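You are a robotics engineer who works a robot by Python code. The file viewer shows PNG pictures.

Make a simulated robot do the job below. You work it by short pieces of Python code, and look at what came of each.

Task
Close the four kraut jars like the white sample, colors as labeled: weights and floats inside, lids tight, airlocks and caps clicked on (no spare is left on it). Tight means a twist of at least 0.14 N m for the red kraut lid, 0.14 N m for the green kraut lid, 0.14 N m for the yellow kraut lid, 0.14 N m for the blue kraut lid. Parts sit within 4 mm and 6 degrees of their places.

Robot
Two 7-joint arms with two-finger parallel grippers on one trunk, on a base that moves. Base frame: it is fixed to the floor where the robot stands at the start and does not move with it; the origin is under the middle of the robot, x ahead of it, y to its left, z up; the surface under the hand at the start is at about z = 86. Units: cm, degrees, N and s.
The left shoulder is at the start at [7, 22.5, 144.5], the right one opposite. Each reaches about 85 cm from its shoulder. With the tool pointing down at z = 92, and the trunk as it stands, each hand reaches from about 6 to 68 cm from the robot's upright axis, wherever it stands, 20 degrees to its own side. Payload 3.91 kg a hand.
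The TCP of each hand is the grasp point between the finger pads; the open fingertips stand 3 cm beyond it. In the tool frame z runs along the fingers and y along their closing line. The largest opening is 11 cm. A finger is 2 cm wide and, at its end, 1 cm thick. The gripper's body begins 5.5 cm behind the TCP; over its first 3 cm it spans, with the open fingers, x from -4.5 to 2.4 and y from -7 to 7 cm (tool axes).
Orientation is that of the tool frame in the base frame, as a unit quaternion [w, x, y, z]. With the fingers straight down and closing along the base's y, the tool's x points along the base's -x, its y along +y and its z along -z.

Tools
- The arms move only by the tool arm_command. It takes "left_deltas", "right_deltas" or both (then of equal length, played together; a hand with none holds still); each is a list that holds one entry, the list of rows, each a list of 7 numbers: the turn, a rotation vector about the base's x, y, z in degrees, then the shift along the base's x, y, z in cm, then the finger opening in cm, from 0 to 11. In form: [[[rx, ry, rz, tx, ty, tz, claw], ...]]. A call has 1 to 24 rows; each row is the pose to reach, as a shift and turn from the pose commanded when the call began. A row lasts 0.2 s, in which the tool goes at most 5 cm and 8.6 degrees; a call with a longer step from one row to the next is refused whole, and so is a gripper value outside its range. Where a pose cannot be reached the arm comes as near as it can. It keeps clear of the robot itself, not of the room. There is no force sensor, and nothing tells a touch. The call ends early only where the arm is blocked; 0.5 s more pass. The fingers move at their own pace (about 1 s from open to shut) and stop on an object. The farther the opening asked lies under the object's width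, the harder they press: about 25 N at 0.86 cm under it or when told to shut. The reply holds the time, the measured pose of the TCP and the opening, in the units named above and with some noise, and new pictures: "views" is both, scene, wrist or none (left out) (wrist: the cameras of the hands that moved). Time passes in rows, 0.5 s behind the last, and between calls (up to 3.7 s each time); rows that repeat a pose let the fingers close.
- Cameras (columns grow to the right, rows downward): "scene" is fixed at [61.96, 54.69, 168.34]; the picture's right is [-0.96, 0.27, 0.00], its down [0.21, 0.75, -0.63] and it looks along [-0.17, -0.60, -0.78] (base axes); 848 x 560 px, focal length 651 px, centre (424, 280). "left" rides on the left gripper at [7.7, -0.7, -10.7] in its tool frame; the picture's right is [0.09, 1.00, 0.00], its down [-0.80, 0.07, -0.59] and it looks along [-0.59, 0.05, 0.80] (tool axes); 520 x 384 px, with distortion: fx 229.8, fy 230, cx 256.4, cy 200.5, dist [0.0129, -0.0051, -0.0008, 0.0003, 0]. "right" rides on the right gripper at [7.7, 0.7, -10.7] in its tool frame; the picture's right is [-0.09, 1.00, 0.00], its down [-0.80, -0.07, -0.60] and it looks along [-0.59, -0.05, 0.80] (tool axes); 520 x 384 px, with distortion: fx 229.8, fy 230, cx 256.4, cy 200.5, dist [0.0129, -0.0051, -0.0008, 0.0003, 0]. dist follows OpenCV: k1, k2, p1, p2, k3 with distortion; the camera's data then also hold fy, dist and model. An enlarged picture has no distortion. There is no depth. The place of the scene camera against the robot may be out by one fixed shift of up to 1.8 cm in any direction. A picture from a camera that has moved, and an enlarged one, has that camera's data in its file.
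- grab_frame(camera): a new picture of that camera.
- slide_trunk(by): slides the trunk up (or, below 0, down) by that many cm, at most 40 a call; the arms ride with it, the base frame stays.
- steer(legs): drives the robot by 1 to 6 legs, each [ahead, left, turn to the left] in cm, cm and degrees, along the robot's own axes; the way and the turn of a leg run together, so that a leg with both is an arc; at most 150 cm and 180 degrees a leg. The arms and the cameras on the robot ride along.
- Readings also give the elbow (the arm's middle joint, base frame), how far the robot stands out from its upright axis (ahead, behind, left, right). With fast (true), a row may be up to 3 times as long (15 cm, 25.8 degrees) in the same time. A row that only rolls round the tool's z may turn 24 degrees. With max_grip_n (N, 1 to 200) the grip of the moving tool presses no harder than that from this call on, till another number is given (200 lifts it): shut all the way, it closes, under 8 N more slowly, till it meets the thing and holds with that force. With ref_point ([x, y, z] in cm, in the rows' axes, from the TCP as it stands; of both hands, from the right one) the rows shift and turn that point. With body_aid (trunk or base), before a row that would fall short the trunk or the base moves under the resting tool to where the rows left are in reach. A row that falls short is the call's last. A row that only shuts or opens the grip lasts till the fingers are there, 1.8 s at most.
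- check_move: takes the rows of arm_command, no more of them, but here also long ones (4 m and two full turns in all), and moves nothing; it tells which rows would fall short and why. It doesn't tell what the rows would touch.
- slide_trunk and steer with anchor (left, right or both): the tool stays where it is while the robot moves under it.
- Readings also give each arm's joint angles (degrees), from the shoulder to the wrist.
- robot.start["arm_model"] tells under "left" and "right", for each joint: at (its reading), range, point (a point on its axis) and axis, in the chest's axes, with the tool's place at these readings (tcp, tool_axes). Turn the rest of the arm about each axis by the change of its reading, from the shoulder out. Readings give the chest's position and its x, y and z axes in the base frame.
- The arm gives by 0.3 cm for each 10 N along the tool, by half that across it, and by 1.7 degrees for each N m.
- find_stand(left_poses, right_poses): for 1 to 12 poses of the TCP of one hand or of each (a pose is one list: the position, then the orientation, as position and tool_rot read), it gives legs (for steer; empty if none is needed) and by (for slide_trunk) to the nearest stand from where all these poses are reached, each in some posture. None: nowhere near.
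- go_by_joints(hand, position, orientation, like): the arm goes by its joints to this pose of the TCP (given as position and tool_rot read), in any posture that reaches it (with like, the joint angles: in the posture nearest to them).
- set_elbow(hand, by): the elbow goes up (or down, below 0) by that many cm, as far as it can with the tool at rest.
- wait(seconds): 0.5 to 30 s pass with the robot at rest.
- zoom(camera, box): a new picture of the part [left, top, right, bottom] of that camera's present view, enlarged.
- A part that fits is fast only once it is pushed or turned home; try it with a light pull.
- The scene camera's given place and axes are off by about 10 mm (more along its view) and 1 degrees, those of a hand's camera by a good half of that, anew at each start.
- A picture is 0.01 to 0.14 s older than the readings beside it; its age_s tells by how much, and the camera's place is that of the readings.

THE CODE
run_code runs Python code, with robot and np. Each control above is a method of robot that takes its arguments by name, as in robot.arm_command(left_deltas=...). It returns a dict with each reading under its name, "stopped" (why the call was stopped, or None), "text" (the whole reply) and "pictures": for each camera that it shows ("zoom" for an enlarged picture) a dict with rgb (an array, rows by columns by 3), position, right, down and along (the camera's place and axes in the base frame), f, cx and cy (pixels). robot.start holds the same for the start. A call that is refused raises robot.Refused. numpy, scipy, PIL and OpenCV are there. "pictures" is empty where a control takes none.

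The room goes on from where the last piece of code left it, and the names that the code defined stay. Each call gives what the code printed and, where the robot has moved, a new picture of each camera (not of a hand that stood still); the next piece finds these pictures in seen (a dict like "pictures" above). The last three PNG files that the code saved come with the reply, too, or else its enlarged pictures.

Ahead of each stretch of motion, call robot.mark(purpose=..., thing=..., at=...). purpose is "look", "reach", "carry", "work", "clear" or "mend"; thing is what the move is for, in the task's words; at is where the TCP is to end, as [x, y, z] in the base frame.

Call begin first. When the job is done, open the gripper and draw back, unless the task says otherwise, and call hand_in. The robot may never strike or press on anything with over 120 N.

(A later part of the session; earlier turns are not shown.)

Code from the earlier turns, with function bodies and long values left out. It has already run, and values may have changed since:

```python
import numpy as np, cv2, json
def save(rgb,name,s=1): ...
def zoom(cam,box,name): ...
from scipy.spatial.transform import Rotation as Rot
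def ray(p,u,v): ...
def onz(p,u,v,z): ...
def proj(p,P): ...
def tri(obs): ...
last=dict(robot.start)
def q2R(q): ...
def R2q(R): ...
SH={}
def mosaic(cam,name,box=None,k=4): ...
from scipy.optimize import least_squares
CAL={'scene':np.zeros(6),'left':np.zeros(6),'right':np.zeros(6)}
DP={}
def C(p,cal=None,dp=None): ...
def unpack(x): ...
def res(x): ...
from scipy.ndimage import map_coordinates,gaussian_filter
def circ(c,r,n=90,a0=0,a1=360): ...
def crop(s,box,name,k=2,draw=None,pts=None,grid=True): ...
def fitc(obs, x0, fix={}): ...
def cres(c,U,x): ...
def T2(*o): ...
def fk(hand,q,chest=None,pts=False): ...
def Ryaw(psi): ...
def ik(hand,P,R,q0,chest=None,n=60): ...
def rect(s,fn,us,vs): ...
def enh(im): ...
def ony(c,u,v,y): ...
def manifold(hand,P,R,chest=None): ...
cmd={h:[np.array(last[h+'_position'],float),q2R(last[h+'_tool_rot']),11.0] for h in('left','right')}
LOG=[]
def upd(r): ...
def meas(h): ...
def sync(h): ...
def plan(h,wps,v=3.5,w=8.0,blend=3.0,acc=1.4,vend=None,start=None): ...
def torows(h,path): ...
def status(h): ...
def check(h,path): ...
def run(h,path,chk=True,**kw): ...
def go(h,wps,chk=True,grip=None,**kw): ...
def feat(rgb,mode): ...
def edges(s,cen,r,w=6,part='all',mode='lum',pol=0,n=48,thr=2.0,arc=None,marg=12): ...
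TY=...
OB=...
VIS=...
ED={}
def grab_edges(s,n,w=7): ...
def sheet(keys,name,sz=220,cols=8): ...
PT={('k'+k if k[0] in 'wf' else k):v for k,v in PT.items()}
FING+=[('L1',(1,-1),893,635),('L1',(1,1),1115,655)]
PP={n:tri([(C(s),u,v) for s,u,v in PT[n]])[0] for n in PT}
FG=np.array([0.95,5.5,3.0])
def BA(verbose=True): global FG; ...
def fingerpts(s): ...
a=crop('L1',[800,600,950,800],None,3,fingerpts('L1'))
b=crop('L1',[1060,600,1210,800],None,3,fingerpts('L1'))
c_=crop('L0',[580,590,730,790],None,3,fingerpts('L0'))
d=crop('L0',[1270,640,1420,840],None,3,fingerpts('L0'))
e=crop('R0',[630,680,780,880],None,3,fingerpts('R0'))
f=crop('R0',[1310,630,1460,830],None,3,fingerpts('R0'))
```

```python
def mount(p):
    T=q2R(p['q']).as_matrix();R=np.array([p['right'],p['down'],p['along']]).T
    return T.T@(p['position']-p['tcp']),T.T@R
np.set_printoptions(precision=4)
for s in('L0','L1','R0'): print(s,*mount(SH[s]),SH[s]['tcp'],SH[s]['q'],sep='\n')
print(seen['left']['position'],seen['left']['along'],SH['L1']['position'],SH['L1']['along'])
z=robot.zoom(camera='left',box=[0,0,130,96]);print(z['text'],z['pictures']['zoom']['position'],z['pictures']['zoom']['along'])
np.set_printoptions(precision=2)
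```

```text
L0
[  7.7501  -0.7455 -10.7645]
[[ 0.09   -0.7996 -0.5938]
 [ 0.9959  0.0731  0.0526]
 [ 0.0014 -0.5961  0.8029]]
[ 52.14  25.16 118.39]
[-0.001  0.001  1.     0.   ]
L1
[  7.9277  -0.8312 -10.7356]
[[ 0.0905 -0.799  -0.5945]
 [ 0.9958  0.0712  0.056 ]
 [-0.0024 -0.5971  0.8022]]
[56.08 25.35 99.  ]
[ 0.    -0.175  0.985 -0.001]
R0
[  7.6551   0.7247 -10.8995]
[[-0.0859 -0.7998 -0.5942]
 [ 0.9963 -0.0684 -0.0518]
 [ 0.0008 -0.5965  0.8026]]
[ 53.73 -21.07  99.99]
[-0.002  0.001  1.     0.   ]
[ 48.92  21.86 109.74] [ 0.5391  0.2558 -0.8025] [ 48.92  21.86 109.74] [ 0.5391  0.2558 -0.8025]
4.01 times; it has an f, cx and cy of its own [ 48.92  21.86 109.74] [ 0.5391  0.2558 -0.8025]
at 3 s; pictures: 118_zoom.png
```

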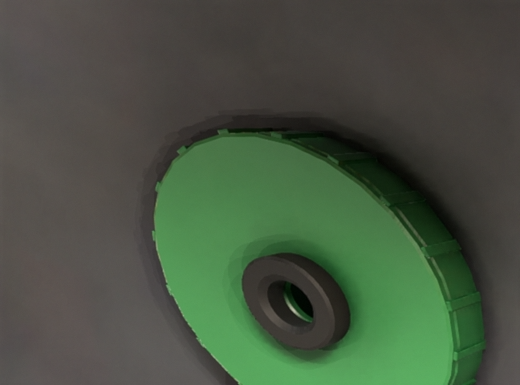

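```python
def M0(h):
    s=1 if h=='left' else -1;th=np.radians(36.5);a=np.radians(5)*s
    R=np.array([[np.sin(a),np.cos(a),0],[-np.cos(th)*np.cos(a),np.cos(th)*np.sin(a),-np.sin(th)],[-np.sin(th)*np.cos(a),np.sin(th)*np.sin(a),np.cos(th)]]).T
    return np.array([7.70,-0.67*s,-10.72]),R
def toolfromcam(h,p):
    o,Rm=M0(h);T=Rot.from_matrix(np.array([p['right'],p['down'],p['along']]).T@Rm.T)
    return np.array(p['position'])-T.apply(o),T
def fixshot(p):
    if p['cam']!='scene':
        t,T=toolfromcam(p['cam'],p);p['tcp']=t;p['q']=np.array(R2q(T))
    return p
_mosaic=mosaic
def mosaic(cam,name,box=None,k=4): return fixshot(_mosaic(cam,name,box,k))
for s in('L0','L1','R0'):
    fixshot(SH[s]);print(s,SH[s]['tcp'],(q2R(SH[s]['q'])*Ryaw(0).inv()).as_rotvec(degrees=True))
def meas(h):
    p=robot.grab_frame(camera=h)['pictures'][h];return toolfromcam(h,p)
def status(h):
    p,R=meas(h)
    print(h,'t',last['clock'],'pos',p,'err',p-cmd[h][0],'rot err',(R*cmd[h][1].inv()).as_rotvec(degrees=True),'read-cam',np.array(last[h+'_position'])-p,'open',last[h+'_opening'],'\n  q',last[h+'_joint angles'],'elbow',last[h+'_elbow'],'chest',last['chest position'])
PT['rk']=[('L0',895,290),('L1',903,152)]
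FING=[('L0',(1,-1),673,616),('L0',(-1,-1),688,716),('L0',(1,1),1325,672),('L0',(-1,1),1294,764),('R0',(1,-1),711,710),('R0',(-1,-1),743,798),('R0',(1,1),1359,658),('R0',(-1,1),1346,751),('L1',(1,-1),893,635),('L1',(1,1),1115,654)]
BA();status('left');status('right')
```

```text
L0 [ 52.11  25.09 118.45] [-0.07  0.02  0.05]
L1 [55.93 25.18 99.04] [ 0.06 -0.12 20.34]
R0 [ 53.8  -21.02 100.19] [-0.05  0.12 -0.04]
{'scene': array([ 0.97,  0.08,  0.6 , -0.77,  0.6 , -0.58]), 'left': array([ 0.09, -0.13, -0.31,  0.47,  0.37, -0.44]), 'right': array([-0.2 ,  0.11,  0.06,  0.98, -0.12, -0.18])} [0.97 5.57 3.  ]
{'L0': array([ 0.04, -0.02,  0.05,  0.  ,  0.03, -0.01]), 'L1': array([-0.04,  0.01, -0.06,  0.  , -0.02,  0.05]), 'R0': array([-0.01,  0.01,  0.02, -0.  , -0.  , -0.02])}
{('cap', 'r'): 2.05, ('cap', 'z0'): 86.14, ('cap', 'z1'): 87.22, ('flo', 'r'): 1.06, ('flo', 'z0'): 86.13, ('flo', 'z1'): 89.59, ('grom', 'r'): 0.89, ('grom', 'z0'): 87.77, ('grom', 'z1'): 88.31, ('wt', 'r'): 2.12, ('wt', 'z1'): 86.59}
{'bc': [33.02, 15.36], 'bl': [33.79, 25.9], 'fA': [53.77, 18.15], 'fB': [54.4, -8.91], 'fC': [55.4, -14.06], 'fD': [54.22, -27.4], 'gc': [35.39, -21.35], 'gl': [58.09, 9.39], 'rc': [65.72, 7.2], 'rl': [71.69, -0.35], 'wA': [55.82, 25.05], 'wB': [70.4, -9.58], 'wC': [71.17, -27.16], 'yc': [33.71, 2.35], 'yl': [72.54, -18.27]}
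{'kwA': [55.82, 25.05, 87.72], 'kwB': [70.4, -9.58, 87.71], 'kwC': [71.17, -27.16, 87.71], 'kfA': [53.78, 18.16, 90.48], 'kfB': [54.4, -8.9, 90.48], 'kfC': [55.4, -14.06, 90.47], 'kfD': [54.23, -27.4, 90.48], 'b1': [63.81, 0.76, 87.85], 'b2': [57.82, 0.66, 87.85], 'b3': [64.18, -28.14, 87.85], 'b4': [58.27, -28.22, 87.85], 'rk': [49.94, 20.07, 87.9], 'tc': [79.45, -30.78, 85.87]}
{('L0', 'kwB'): 2.5, ('S0', 'kwC'): 1.8, ('L1', 'kfA'): 1.9, ('S0', 'kfB'): 1.9, ('S0', 'kfC'): 2.0, ('L0', 'kfC'): 1.7, ('S0', 'kfD'): 1.9, ('R0', 'kfD'): 3.0, ('S0', 'b2'): 2.2, ('L0', 'b2'): 2.3, ('R0', 'b2'): 1.8, ('R0', -1, -1): 1.6, ('R0', -1, 1): 2.2}
sd [0.11 0.12 0.07 0.18 0.12 0.22 0.09 0.11 0.09 0.06 0.03 0.1  0.17 0.14 0.13 0.06 0.06 0.09 0.01 0.03 0.05]
left t 2.8 pos [55.93 25.18 99.04] err [-0.17 -0.02  0.04] rot err [ 0.08 -0.11  0.34] read-cam [ 0.15  0.17 -0.04] open 3.64 
  q [81.1, 30.4, -116.1, 63.1, -58.9, 6.1, 146.4] elbow [33.33, 35.78, 139.69] chest [0.26, 0.01, 144.91]
right t 2.8 pos [ 53.77 -21.   100.19] err [0.04 0.07 0.2 ] rot err [-0.07 -0.06  0.07] read-cam [-0.07 -0.06 -0.2 ] open 11.01 
  q [17.6, -1.6, 3.9, 79.2, -22.2, -97.1, 18.8] elbow [17.75, -21.65, 116.7] chest [0.26, 0.01, 144.91]
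at 3 s; pictures: none, as the robot has not moved
```

```python
robot.mark(purpose='reach',thing='weight for the red kraut jar',at=[55.85,25.07,89.85])
go('left',[([55.98,25.08,94],Ryaw(19.8),3.2),([55.98,25.08,89.83],None,3.0)],v=2.5,acc=0.8)
mosaic('left','L2',[130,0,390,288])
p=SH['L2'];print(p['tcp'])
grab_edges('L2','wA',7)
print(fitc([('L2',ED[('L2','wA')][0][1])],[55.8,25.05,86.6,2.12],{3:2.12}))
crop('L2',[200,400,800,1000],'a.png',1.6,fingerpts('L2')+[circ([*OB['wA'][1:3],86.59],2.12),circ(PP['kwA'],0.6,30)],ED[('L2','wA')][0][1])
```

```text
left t 5.1 pos [56.06 25.04 90.63] err [ 0.08 -0.04  0.8 ] rot err [-0.71 -0.61  0.09] read-cam [ 0.04 -0.03  0.15] open 3.06 
  q [71.1, 21.6, -119.9, 46.2, -49.7, 10.6, 143.1] elbow [33.58, 32.07, 134.27] chest [0.06, -0.02, 144.66]
[56.06 25.04 90.63]
(array([55.63, 24.93, 86.83,  2.12]), 2.1340325577073203)
at 5 s; pictures: scene, left, a.png
```

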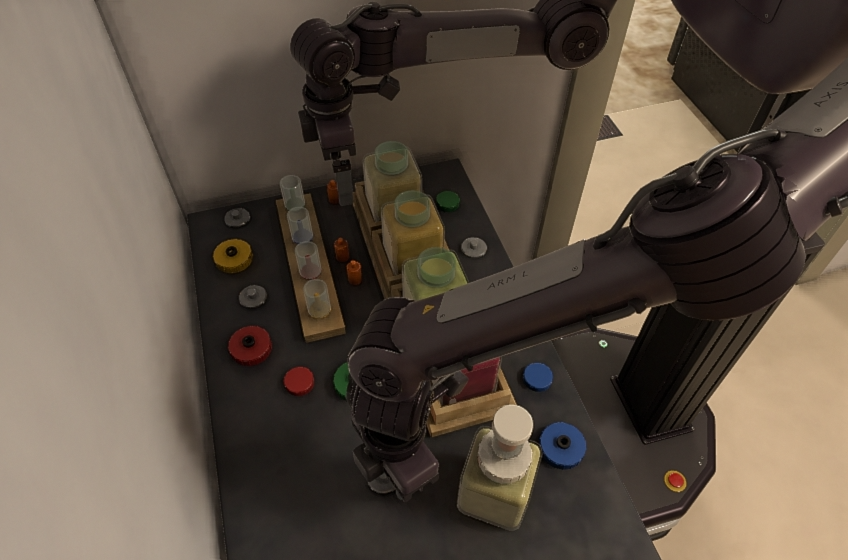

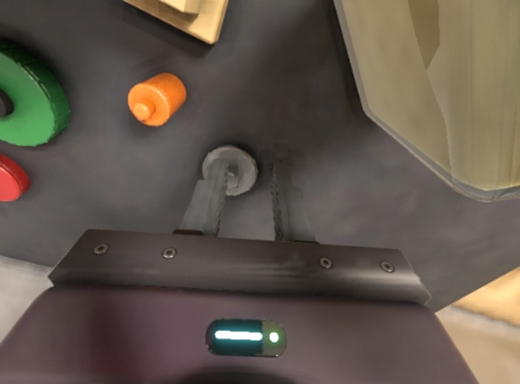

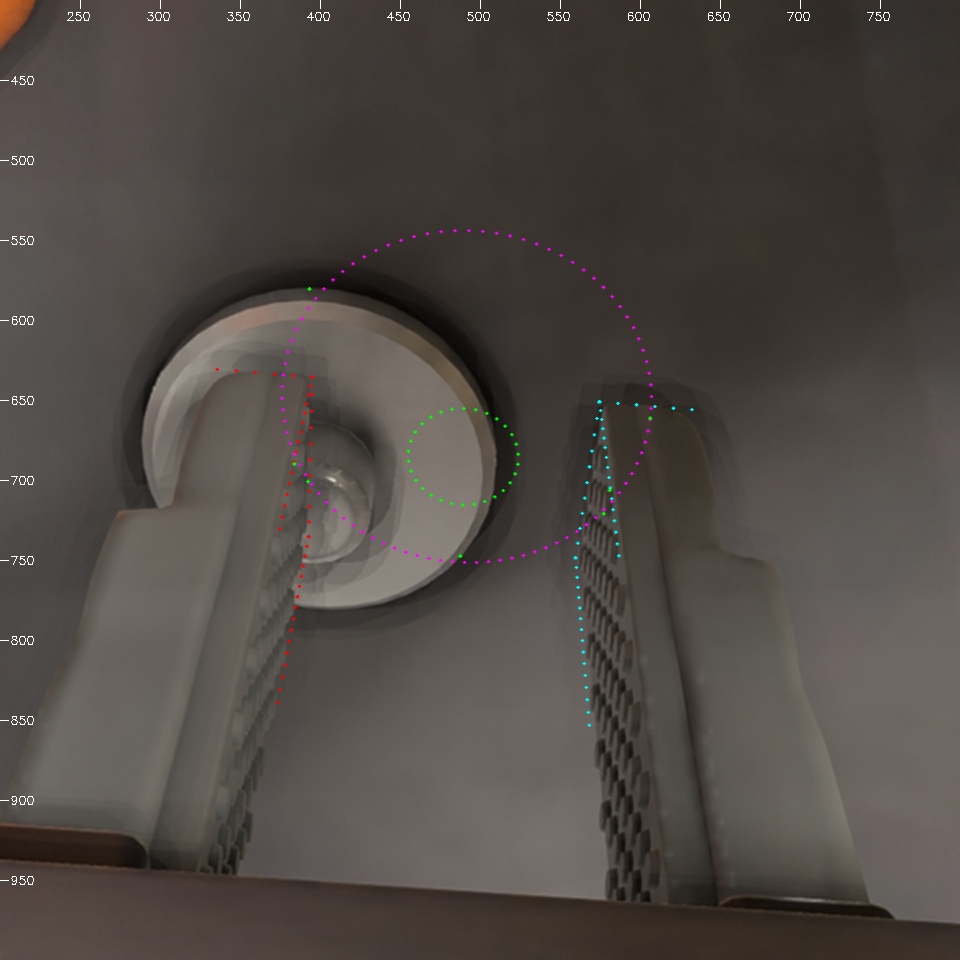

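```python
mosaic('left','L2');mosaic('scene','S2',[150,130,650,560])
def cylw(n):
    t=TY[OB[n][0]];return np.vstack([circ([*OB[n][1:3],t[k]],t['r'],40) for k in('z1','z0') if t[k] is not None])
D=[cylw(n) for n in('wA','fA','gl','rc')]
crop('L2',[0,0,1400,900],'a.png',1,D+fingerpts('L2'))
crop('S2',[750,1150,1250,1550],'b.png',2.5,D+fingerpts('L2'))
print(LOG[-1]['text'])
```

```text
clock: 5.1
left_position: [56.1, 25.01, 90.78]
left_tool_rot: [0.005, -0.172, 0.985, -0.007]
left_opening: 3.06
left_joint angles: [71.1, 21.6, -119.9, 46.2, -49.7, 10.6, 143.1]
left_elbow: [33.58, 32.07, 134.27]
right_position: [53.55, -21.05, 100.06]
right_tool_rot: [-0.001, 0.001, 1.0, 0.0]
right_opening: 11.01
right_joint angles: [17.8, -1.7, 4.0, 79.3, -22.2, -97.5, 18.7]
right_elbow: [17.77, -21.8, 116.64]
left joints allow a turn about the tool's z of: [330.0, -300.0]
trunk travel left (down, up): [-94.0, 0.0]
robot x, y, heading: [-0.1, -0.25, -0.2]
stands out: [61.1, 26.5, 39.5, 28.2]
chest position: [0.06, -0.02, 144.66]
chest axes: [[1.0, -0.0002, 0.0], [0.0002, 1.0, 0.0004], [0.0, -0.0004, 1.0]]
at 5 s; pictures: a.png, b.png
```

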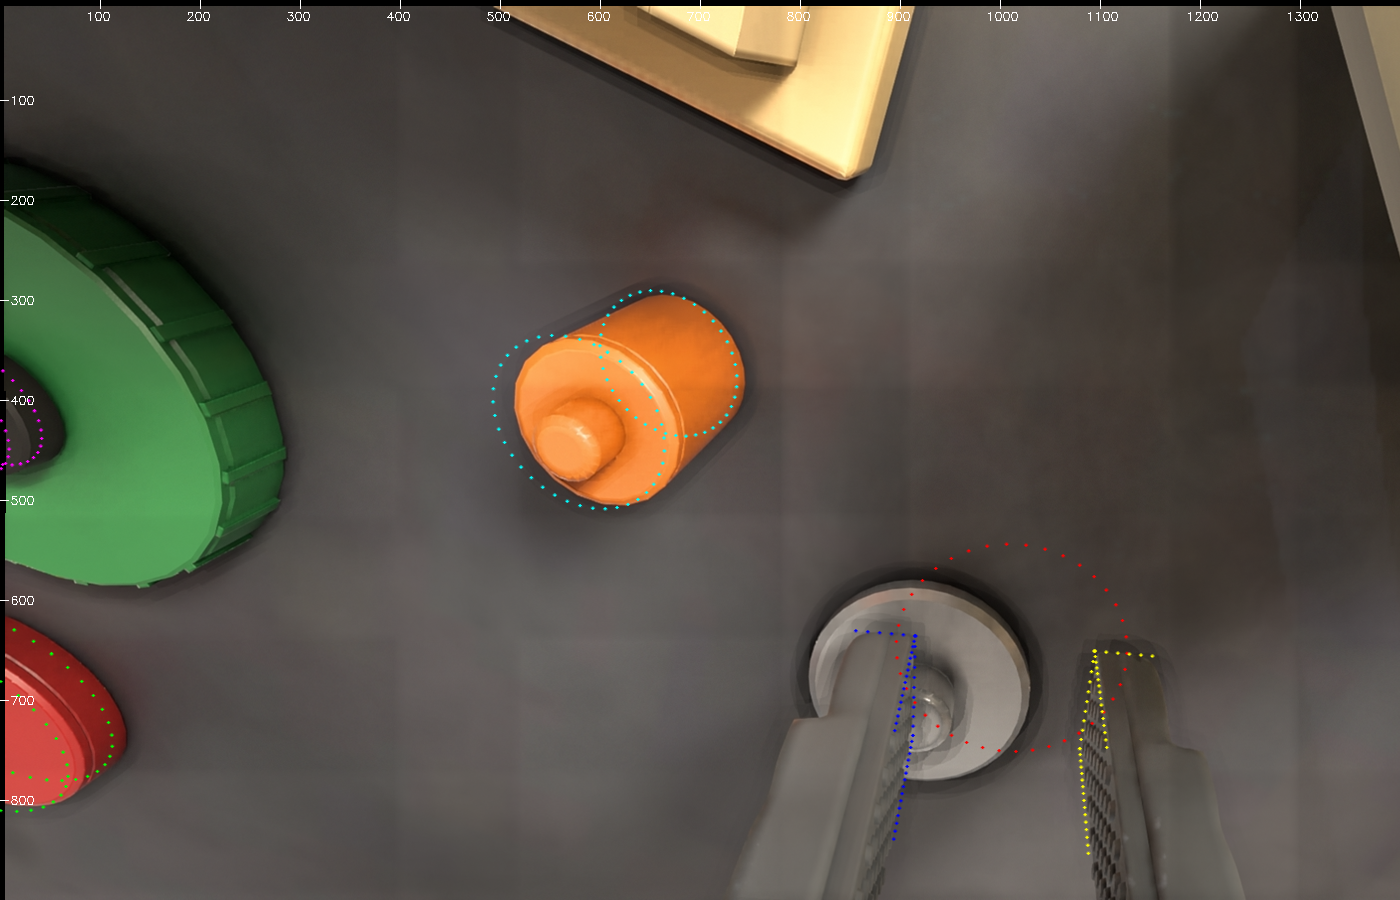

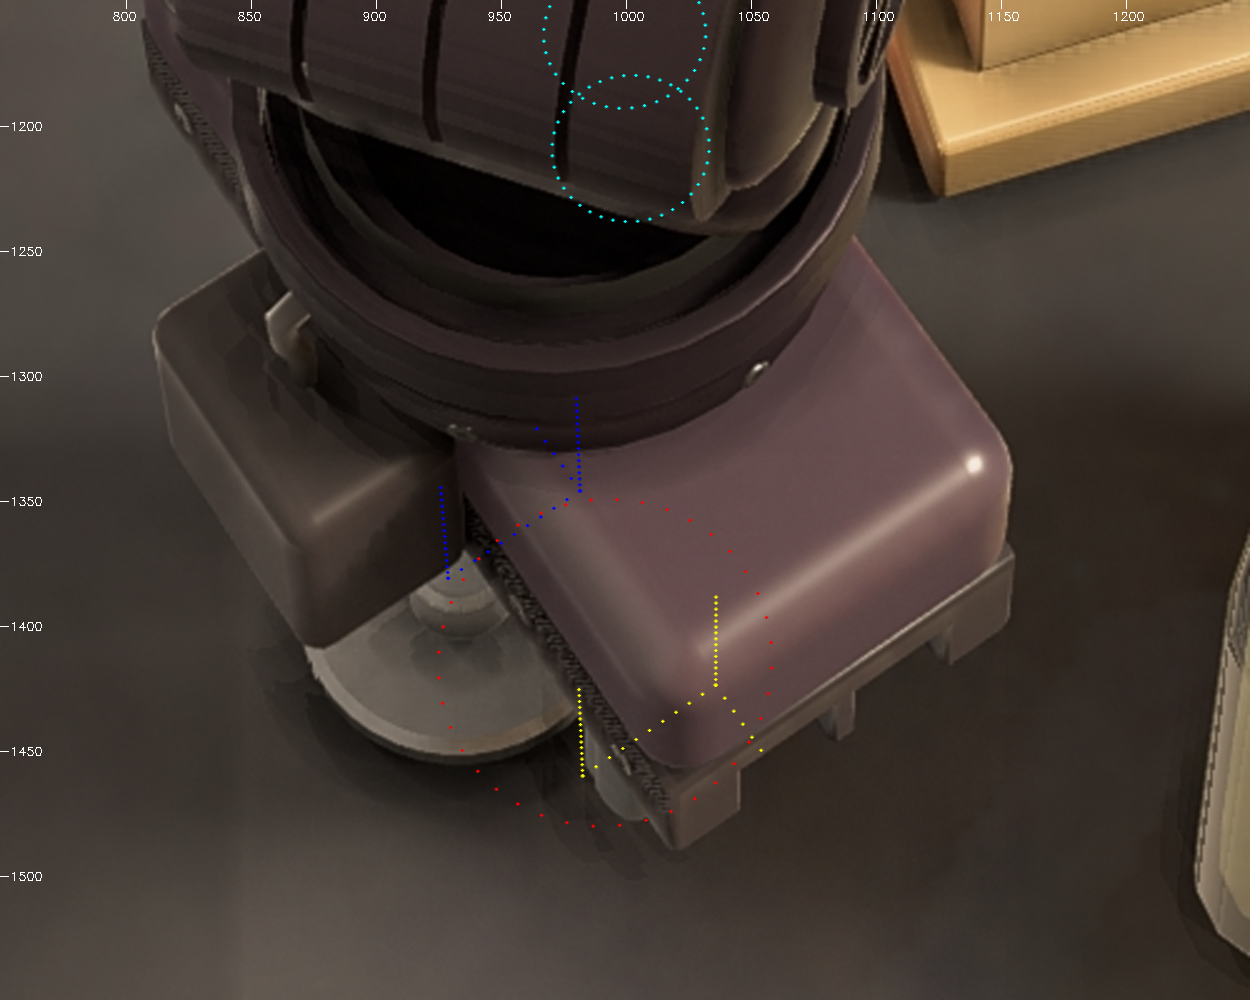

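```python
del ED[('L2','wA')]
OB['wA2']=['wt',*onz(C('L2'),920,683,86.5)[:2]]
for it in range(2):
    ED[('L2','wA2')]=[('z1',edges('L2',[*OB['wA2'][1:3],TY['wt']['z1']],2.12,12 if it==0 else 5,'all','lum',-1,arc=(0,200)))]
    x,_=fitc([('L2',ED[('L2','wA2')][0][1])],[*OB['wA2'][1:3],86.5,2.12],{3:2.12});print(x,_)
    OB['wA2'][1:3]=list(onz(C('L2'),*proj(C('L2'),x[:3])[0],TY['wt']['z1'])[:2])
ED[('S2','wA2')]=[('z1',edges('S2',[*OB['wA2'][1:3],TY['wt']['z1']],2.12,8,'all','lum',-1,arc=(10,110)))]
grab_edges('L2','fA',24);grab_edges('L2','rc',20)
PT['kfA'].append(('L2',567,447));PT['rk'].append(('L2',846,177))
FING+=[('L2',(1,-1),911,636),('L2',(1,1),1096,653)]
BA(False)
for k in [('L2','fA'),('L2','rc')]: grab_edges(*k,6)
BA()
sheet([k for k in ED if k[0] in('L2','S2','L1')],'a.png',300,4)
```

```text
[56.96 23.63 87.05  2.12] 1.5434319982011673
[57.01 23.66 86.95  2.12] 1.4510613616652333
{'scene': array([ 0.97,  0.07,  0.61, -0.74,  0.7 , -0.6 ]), 'left': array([-0.01, -0.15, -0.35,  0.47,  0.34, -0.43]), 'right': array([-0.23, -0.  , -0.  ,  0.98, -0.14, -0.11])} [0.97 5.56 3.  ]
{'L0': array([ 0.02, -0.04,  0.03, -0.  ,  0.05, -0.01]), 'L1': array([-0.01, -0.04, -0.09,  0.02,  0.01,  0.01]), 'L2': array([-0.  ,  0.12,  0.02, -0.01, -0.05,  0.22]), 'R0': array([-0.01,  0.  ,  0.03, -0.  , -0.01, -0.06])}
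{('cap', 'r'): 2.05, ('cap', 'z0'): 86.02, ('cap', 'z1'): 87.09, ('flo', 'r'): 1.06, ('flo', 'z0'): 86.01, ('flo', 'z1'): 89.47, ('grom', 'r'): 0.9, ('grom', 'z0'): 87.65, ('grom', 'z1'): 88.18, ('wt', 'r'): 2.12, ('wt', 'z1'): 86.5}
{'bc': [33.04, 15.4], 'bl': [33.8, 25.96], 'fA': [53.82, 18.19], 'fB': [54.45, -8.9], 'fC': [55.45, -14.06], 'fD': [54.28, -27.41], 'gc': [35.42, -21.36], 'gl': [58.15, 9.42], 'rc': [65.78, 7.23], 'rl': [71.76, -0.33], 'wA': [55.87, 25.12], 'wA2': [57.38, 23.78], 'wB': [70.46, -9.55], 'wC': [71.24, -27.15], 'yc': [33.73, 2.37], 'yl': [72.62, -18.28]}
{'kwA': [55.87, 25.11, 87.62], 'kwB': [70.46, -9.55, 87.62], 'kwC': [71.24, -27.14, 87.62], 'kfA': [53.83, 18.19, 90.37], 'kfB': [54.44, -8.89, 90.37], 'kfC': [55.45, -14.06, 90.36], 'kfD': [54.29, -27.41, 90.37], 'b1': [63.87, 0.79, 87.74], 'b2': [57.86, 0.68, 87.74], 'b3': [64.25, -28.15, 87.74], 'b4': [58.33, -28.23, 87.74], 'rk': [49.89, 20.22, 88.95], 'tc': [79.54, -30.81, 85.73]}
{('L0', 'kwB'): 2.6, ('S0', 'kwC'): 1.8, ('L1', 'kfA'): 2.0, ('S0', 'kfB'): 2.0, ('S0', 'kfC'): 2.1, ('L0', 'kfC'): 1.9, ('S0', 'kfD'): 2.0, ('R0', 'kfD'): 2.7, ('S0', 'b2'): 2.3, ('L0', 'b2'): 2.2, ('L0', 'rk'): 2.5, ('L0', 1, 1): 2.1, ('R0', -1, -1): 2.1, ('R0', -1, 1): 2.6}
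sd [0.11 0.12 0.07 0.19 0.12 0.22 0.09 0.1  0.08 0.05 0.03 0.09 0.17 0.13 0.13 0.05 0.06 0.09 0.01 0.02 0.05]
at 5 s; pictures: a.png
```

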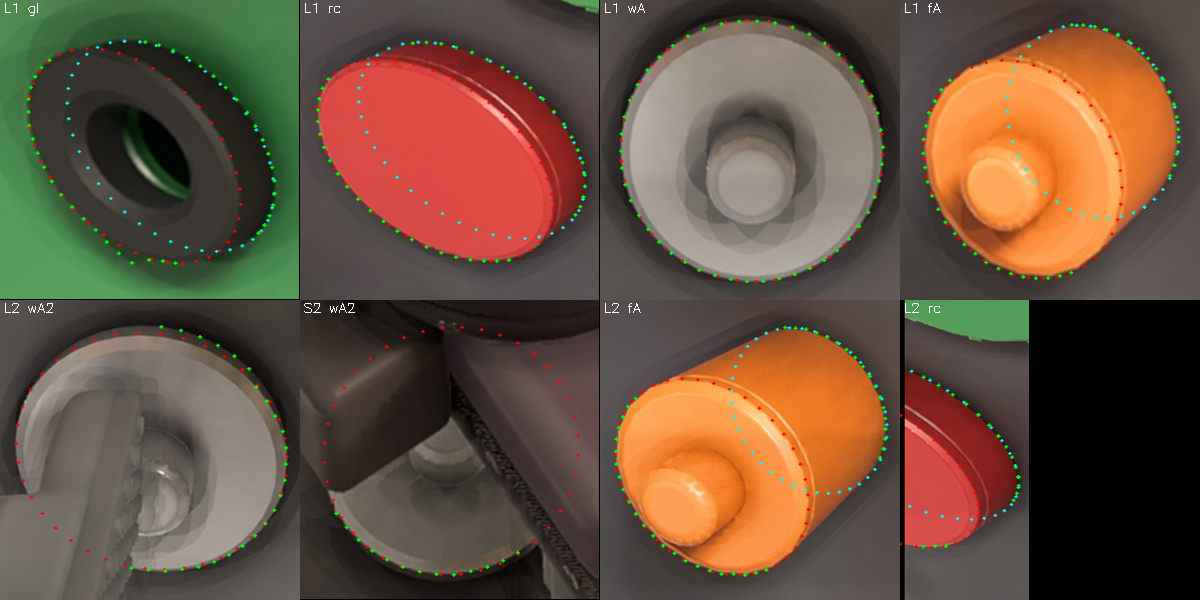

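```python
del PT['rk'];del PP['rk']
robot.mark(purpose='mend',thing='weight for the red kraut jar',at=[57.38,23.78,91.8])
go('left',[([55.98,25.08,91.8],None,3.0),([57.45,23.8,91.8],None,3.0)],v=1.5,acc=0.8,blend=0.5)
mosaic('left','L3',[100,40,360,230])
def locate(s,n,w=10,show=None,arc=None):
    t=TY[OB[n][0]]
    for ww in(w,5):
        grab_edges(s,n,ww);c=C(s)
        f=lambda xy:np.concatenate([cres(c,U,np.r_[xy,t[k],t['r']]) for k,U in ED[(s,n)] if len(U)])
        so=least_squares(f,OB[n][1:3],loss='cauchy');OB[n][1:3]=[float(a) for a in so.x]
    print(n,np.round(so.x,2),'n',len(so.fun),'med',round(float(np.median(np.abs(so.fun))),2));return np.array(so.x)
def intool(s,P):
    p=SH[s];return q2R(p['q']).inv().apply(np.array(P)-p['tcp'])
locate('L3','wA2',14);print('in tool',intool('L3',[*OB['wA2'][1:3],87.62]))
crop('L3',[300,250,900,760],'a.png',1.6,fingerpts('L3')+[cylw('wA2'),circ([*OB['wA2'][1:3],87.62],0.6,30)],ED[('L3','wA2')][0][1])
```

```text
left t 6.4 pos [57.28 23.66 91.79] err [-0.17 -0.14 -0.01] rot err [-0.1   0.15  0.01] read-cam [0.06 0.1  0.14] open 3.06 
  q [72.0, 18.5, -119.3, 43.1, -52.8, 11.7, 142.9] elbow [34.33, 30.51, 134.71] chest [0.31, -0.06, 144.55]
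wA2 [57.25 23.74] n 43 med 0.73
in tool [-0.01  0.08  4.17]
at 6 s; pictures: scene, left, a.png
```

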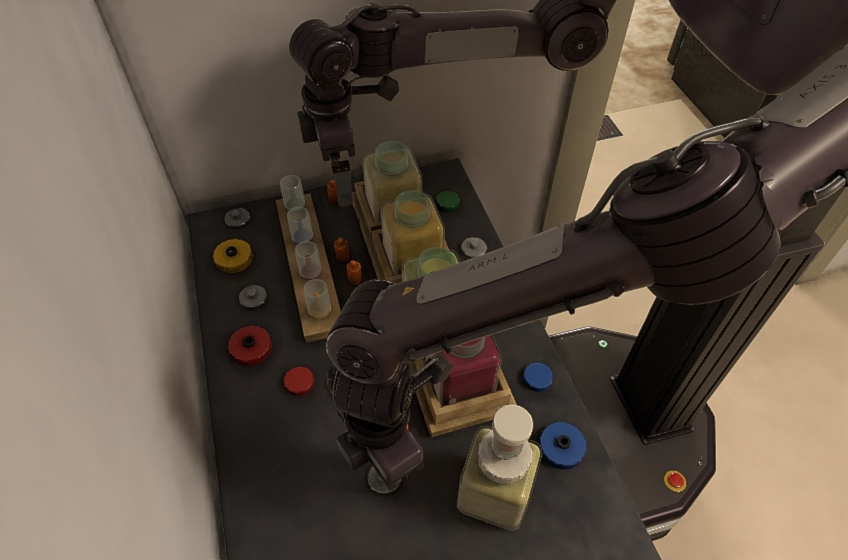

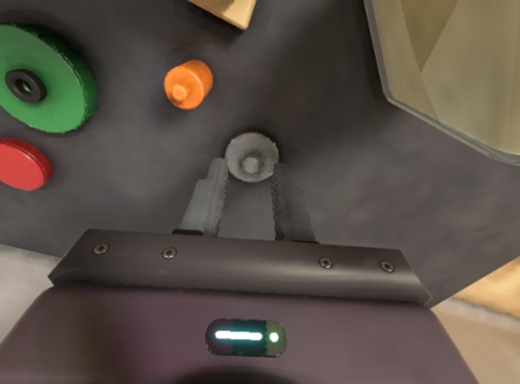

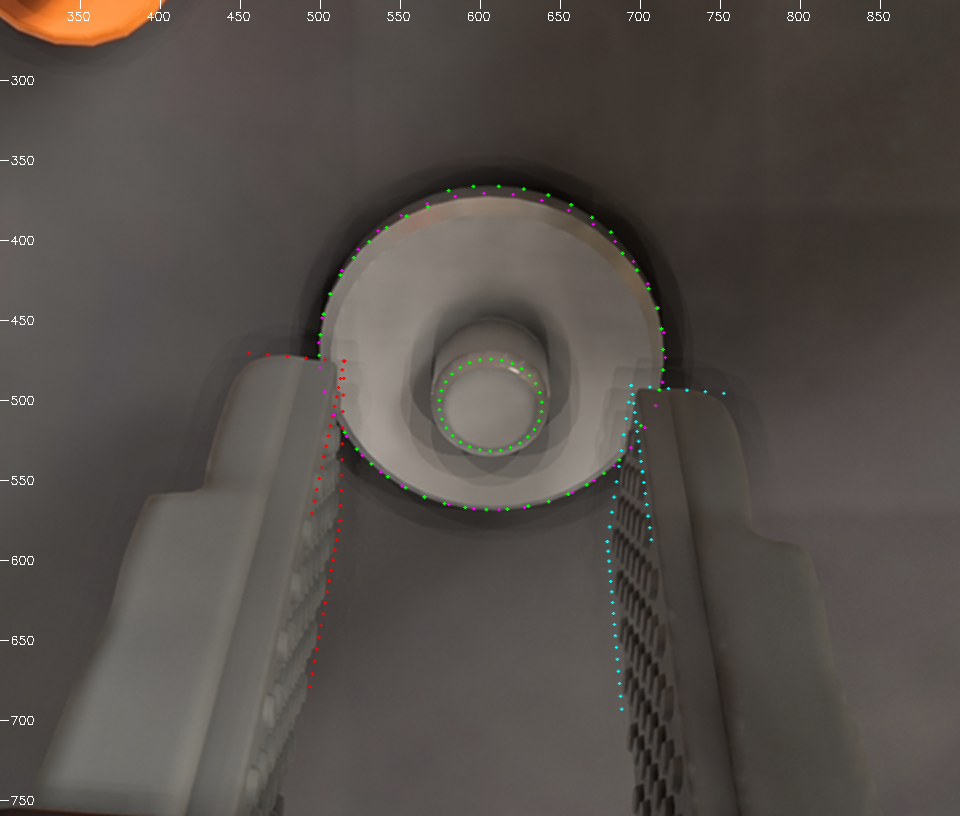

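```python
def grip(h,g,n=None,rows=1):
    p,R,_=cmd[h];return run(h,[(p.copy(),R,g)]*rows,False,**({} if n is None else {'max_grip_n':n}))
robot.mark(purpose='reach',thing='weight for the red kraut jar',at=[57.3,23.75,89.85])
path=plan('left',[([57.43,23.86,89.85],None,3.0)],v=1.5,acc=0.8)
path+=[(path[-1][0],path[-1][1],0.0)]
run('left',path,max_grip_n=15)
mosaic('left','L4',[100,40,360,230])
crop('L4',[300,300,900,760],'a.png',1.6,fingerpts('L4')+[cylw('wA2'),circ([*OB['wA2'][1:3],87.62],0.6,30)])
crop('S2',[850,20,1250,450],'b.png',2.5);crop('S2',[1080,430,1420,900],'c.png',2.5)
```

```text
left t 8.5 pos [57.42 23.82 89.8 ] err [-0.01 -0.04 -0.05] rot err [-0.12  0.14  0.04] read-cam [-0.06  0.14  0.02] open 1.31 
  q [68.9, 15.4, -120.0, 36.5, -51.4, 13.7, 141.3] elbow [34.5, 28.58, 133.05] chest [0.31, -0.06, 144.55]
at 8 s; pictures: scene, left, a.png, b.png, c.png
```

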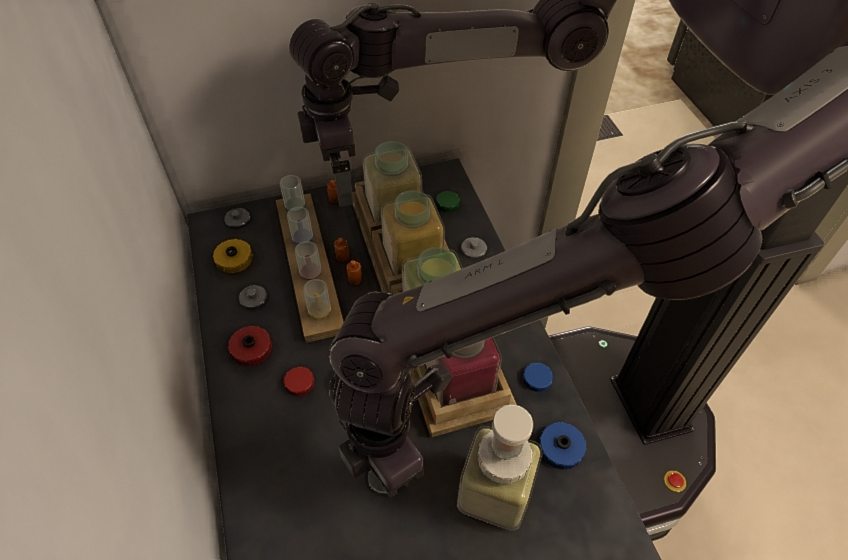

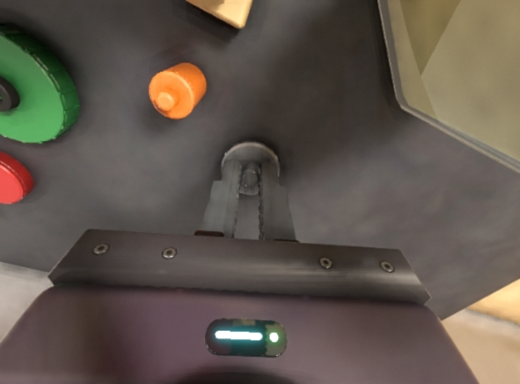

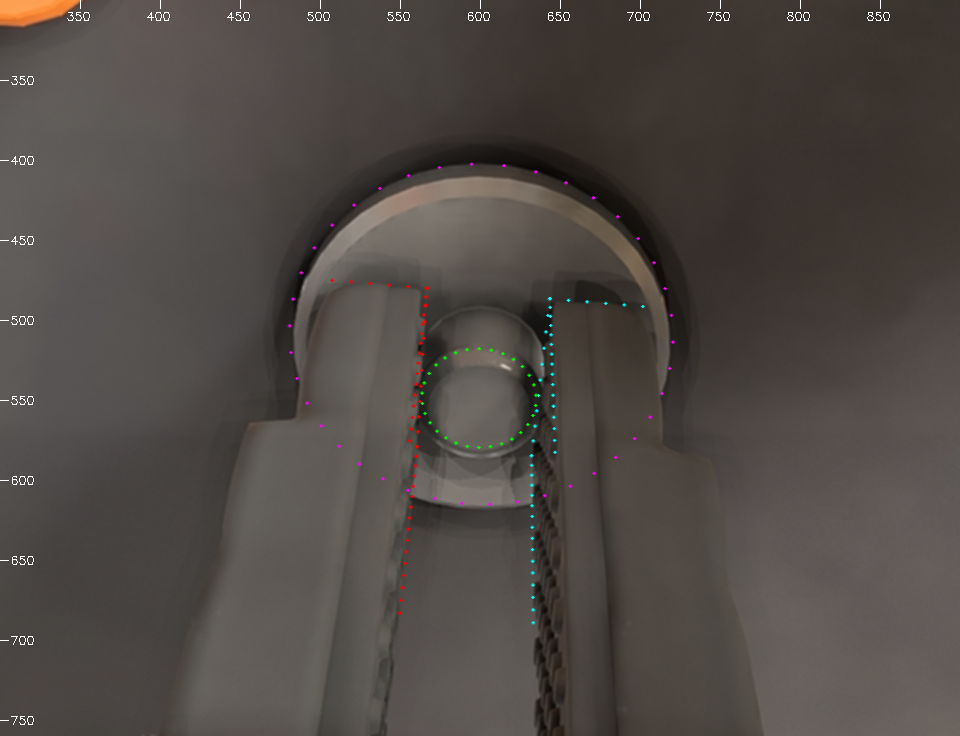

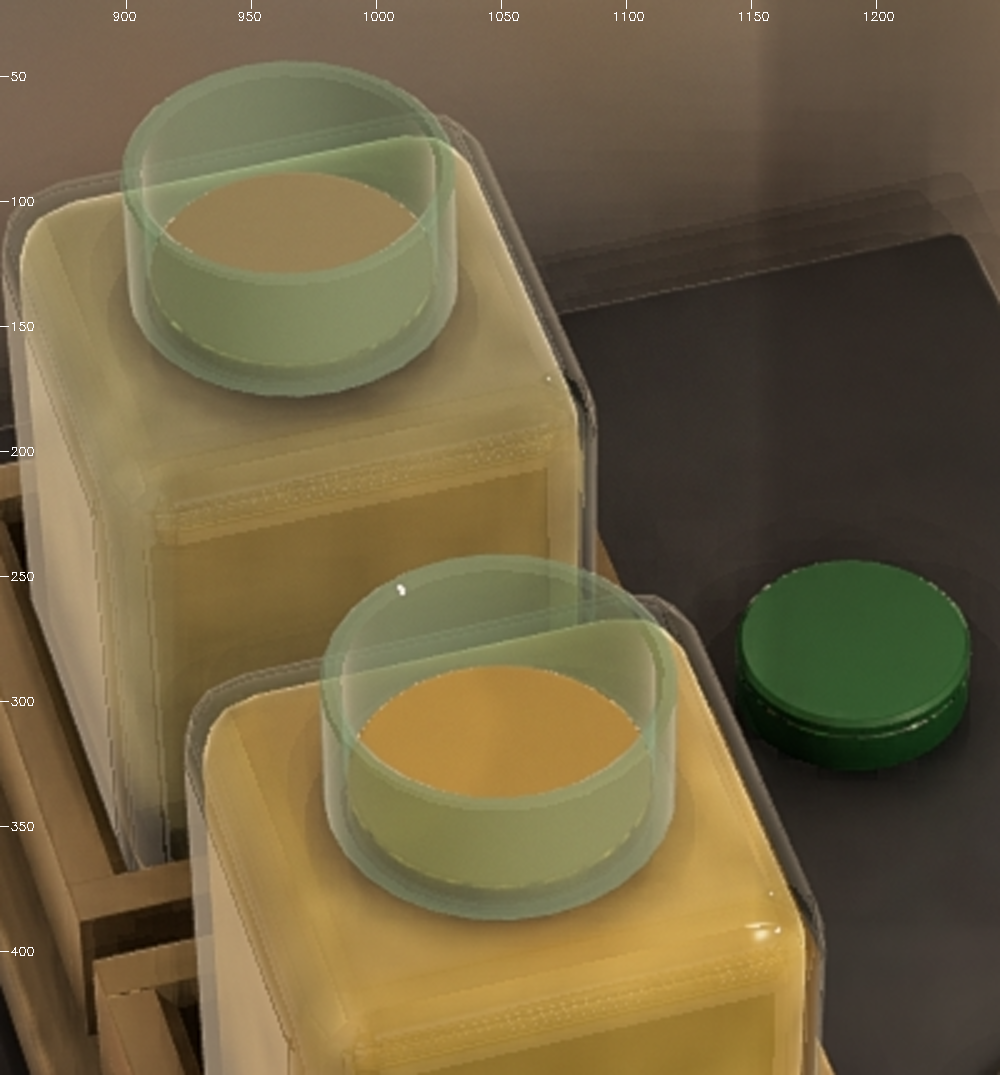

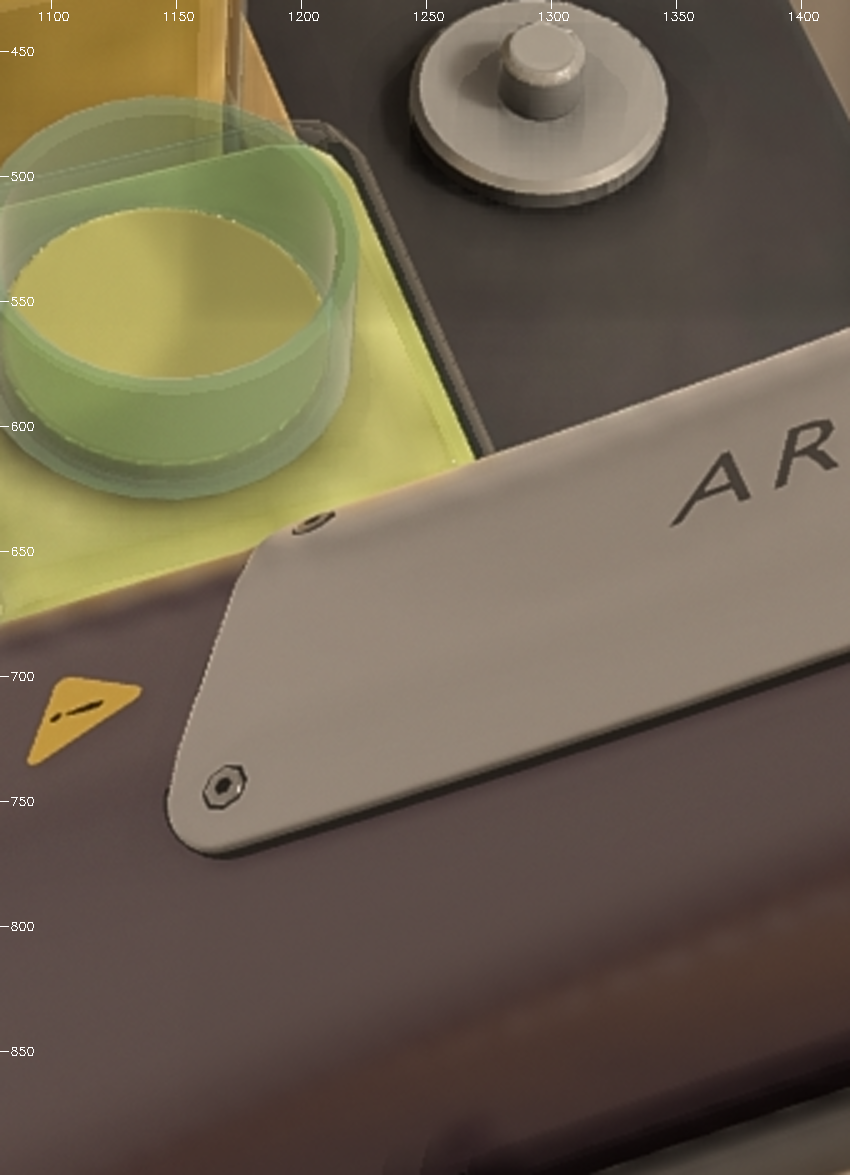

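```python
def cp(pts,o,k): return [(o[0]+(u+0.5)/k-0.5,o[1]+(v+0.5)/k-0.5) for u,v in pts]
r4=fitc([('S2',cp([(290,61),(200,80),(380,80),(122,175),(455,175),(290,287)],(850,20),2.5)),('R0',[(712,80),(735,225),(800,335),(900,405),(1010,427),(1120,393),(1215,305),(1270,190),(1283,80)])],[45,-20.7,99.5,2.8]);print('J4 rim',r4)
k4=fitc([('S2',cp([(290,171),(200,197),(385,197),(293,367),(180,327),(410,327)],(850,20),2.5)),('R0',[(795,100),(808,190),(860,295),(940,348),(1005,357),(1100,322),(1180,230),(1210,110)])],[45,-20.7,97.4,2.4]);print('J4 kraut',k4)
r2=fitc([('S2',cp([(160,96),(60,118),(270,122),(359,250),(165,392)],(1080,430),2.5)),('L0',[(10,55),(40,100),(90,140),(150,162),(185,160)])],[45,2,99.5,2.8]);print('J2 rim',r2)
print('J3 rim',fitc([('S2',cp([(500,554),(400,575),(600,578),(320,680),(678,685),(500,809)],(850,20),2.5))],[45,-9,99.5,2.8],{2:r4[0][2]}))
print('J1 rim',fitc([('L0',[(471,20),(480,80),(510,143),(555,185),(605,198),(650,187)])],[44,13,99,2.8],{2:r4[0][2]}))
print('J1 kraut',fitc([('L0',[(520,40),(527,85),(556,137),(600,172),(635,178)])],[44,13,97,2.4],{2:k4[0][2]}))
print('J4 neck bottom',fitc([('S2',cp([(295,396),(180,363),(410,363)],(850,20),2.5))],[45,-20.7,97,2.8],{0:r4[0][0],1:r4[0][1],3:r4[0][3]}))
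print('wD',onz(C('S2'),1080+543/2.5,430+47/2.5,87.62))
```

```text
J4 rim (array([ 45.18, -20.72, 100.44,   2.61]), 2.2137839176410408)
J4 kraut (array([ 45.2 , -20.72,  98.49,   2.25]), 2.3658030836290216)
J2 rim (array([ 44.48,   2.19, 100.4 ,   2.58]), 0.9710468255351997)
J3 rim (array([ 44.84,  -9.26, 100.44,   2.58]), 0.320197784148538)
J1 rim (array([ 44.19,  13.69, 100.44,   2.57]), 1.1040352604712684)
J1 kraut (array([44.11, 13.71, 98.49,  2.25]), 0.2719752535652119)
J4 neck bottom (array([ 45.18, -20.72,  98.22,   2.61]), 0.7048273325995683)
wD [ 34.21 -10.26  87.62]
at 8 s; pictures: none, as the robot has not moved
```

```python
J={1:np.array([44.15,13.70]),2:np.array([44.48,2.19]),3:np.array([44.84,-9.26]),4:np.array([45.18,-20.72])};ZR=100.42;ZK=98.5;RO=2.58;RI=2.25
robot.mark(purpose='carry',thing='weight into the red kraut jar',at=[44.15,13.7,102.3])
go('left',[([57.2,23.5,101],Ryaw(18),0),([50,17.5,107.5],Ryaw(6),0),([44.2,13.75,107.2],Ryaw(0),0),([44.2,13.75,105.6],Ryaw(0),0)])
mosaic('left','L5');mosaic('scene','S5',[330,130,600,430])
def jarw(i): return [circ([*J[i],ZR],RO,60),circ([*J[i],ZR],RI,60),circ([*J[i],ZK],RI,60)]
save(SH['L5']['rgb'][:,:2000],'a.png');crop('L5',[700,350,1300,850],'b.png',2,jarw(1))
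```

```text
left t 11.1 pos [ 44.01  13.6  105.58] err [-0.19 -0.15 -0.02] rot err [ 0.11 -0.13  0.21] read-cam [-0.05  0.06  0.1 ] open 1.31 
  q [89.3, 33.6, -113.3, 101.2, -66.8, -5.3, 156.9] elbow [32.91, 37.88, 143.55] chest [0.3, 0.04, 144.62]
at 11 s; pictures: scene, left, a.png, b.png
```

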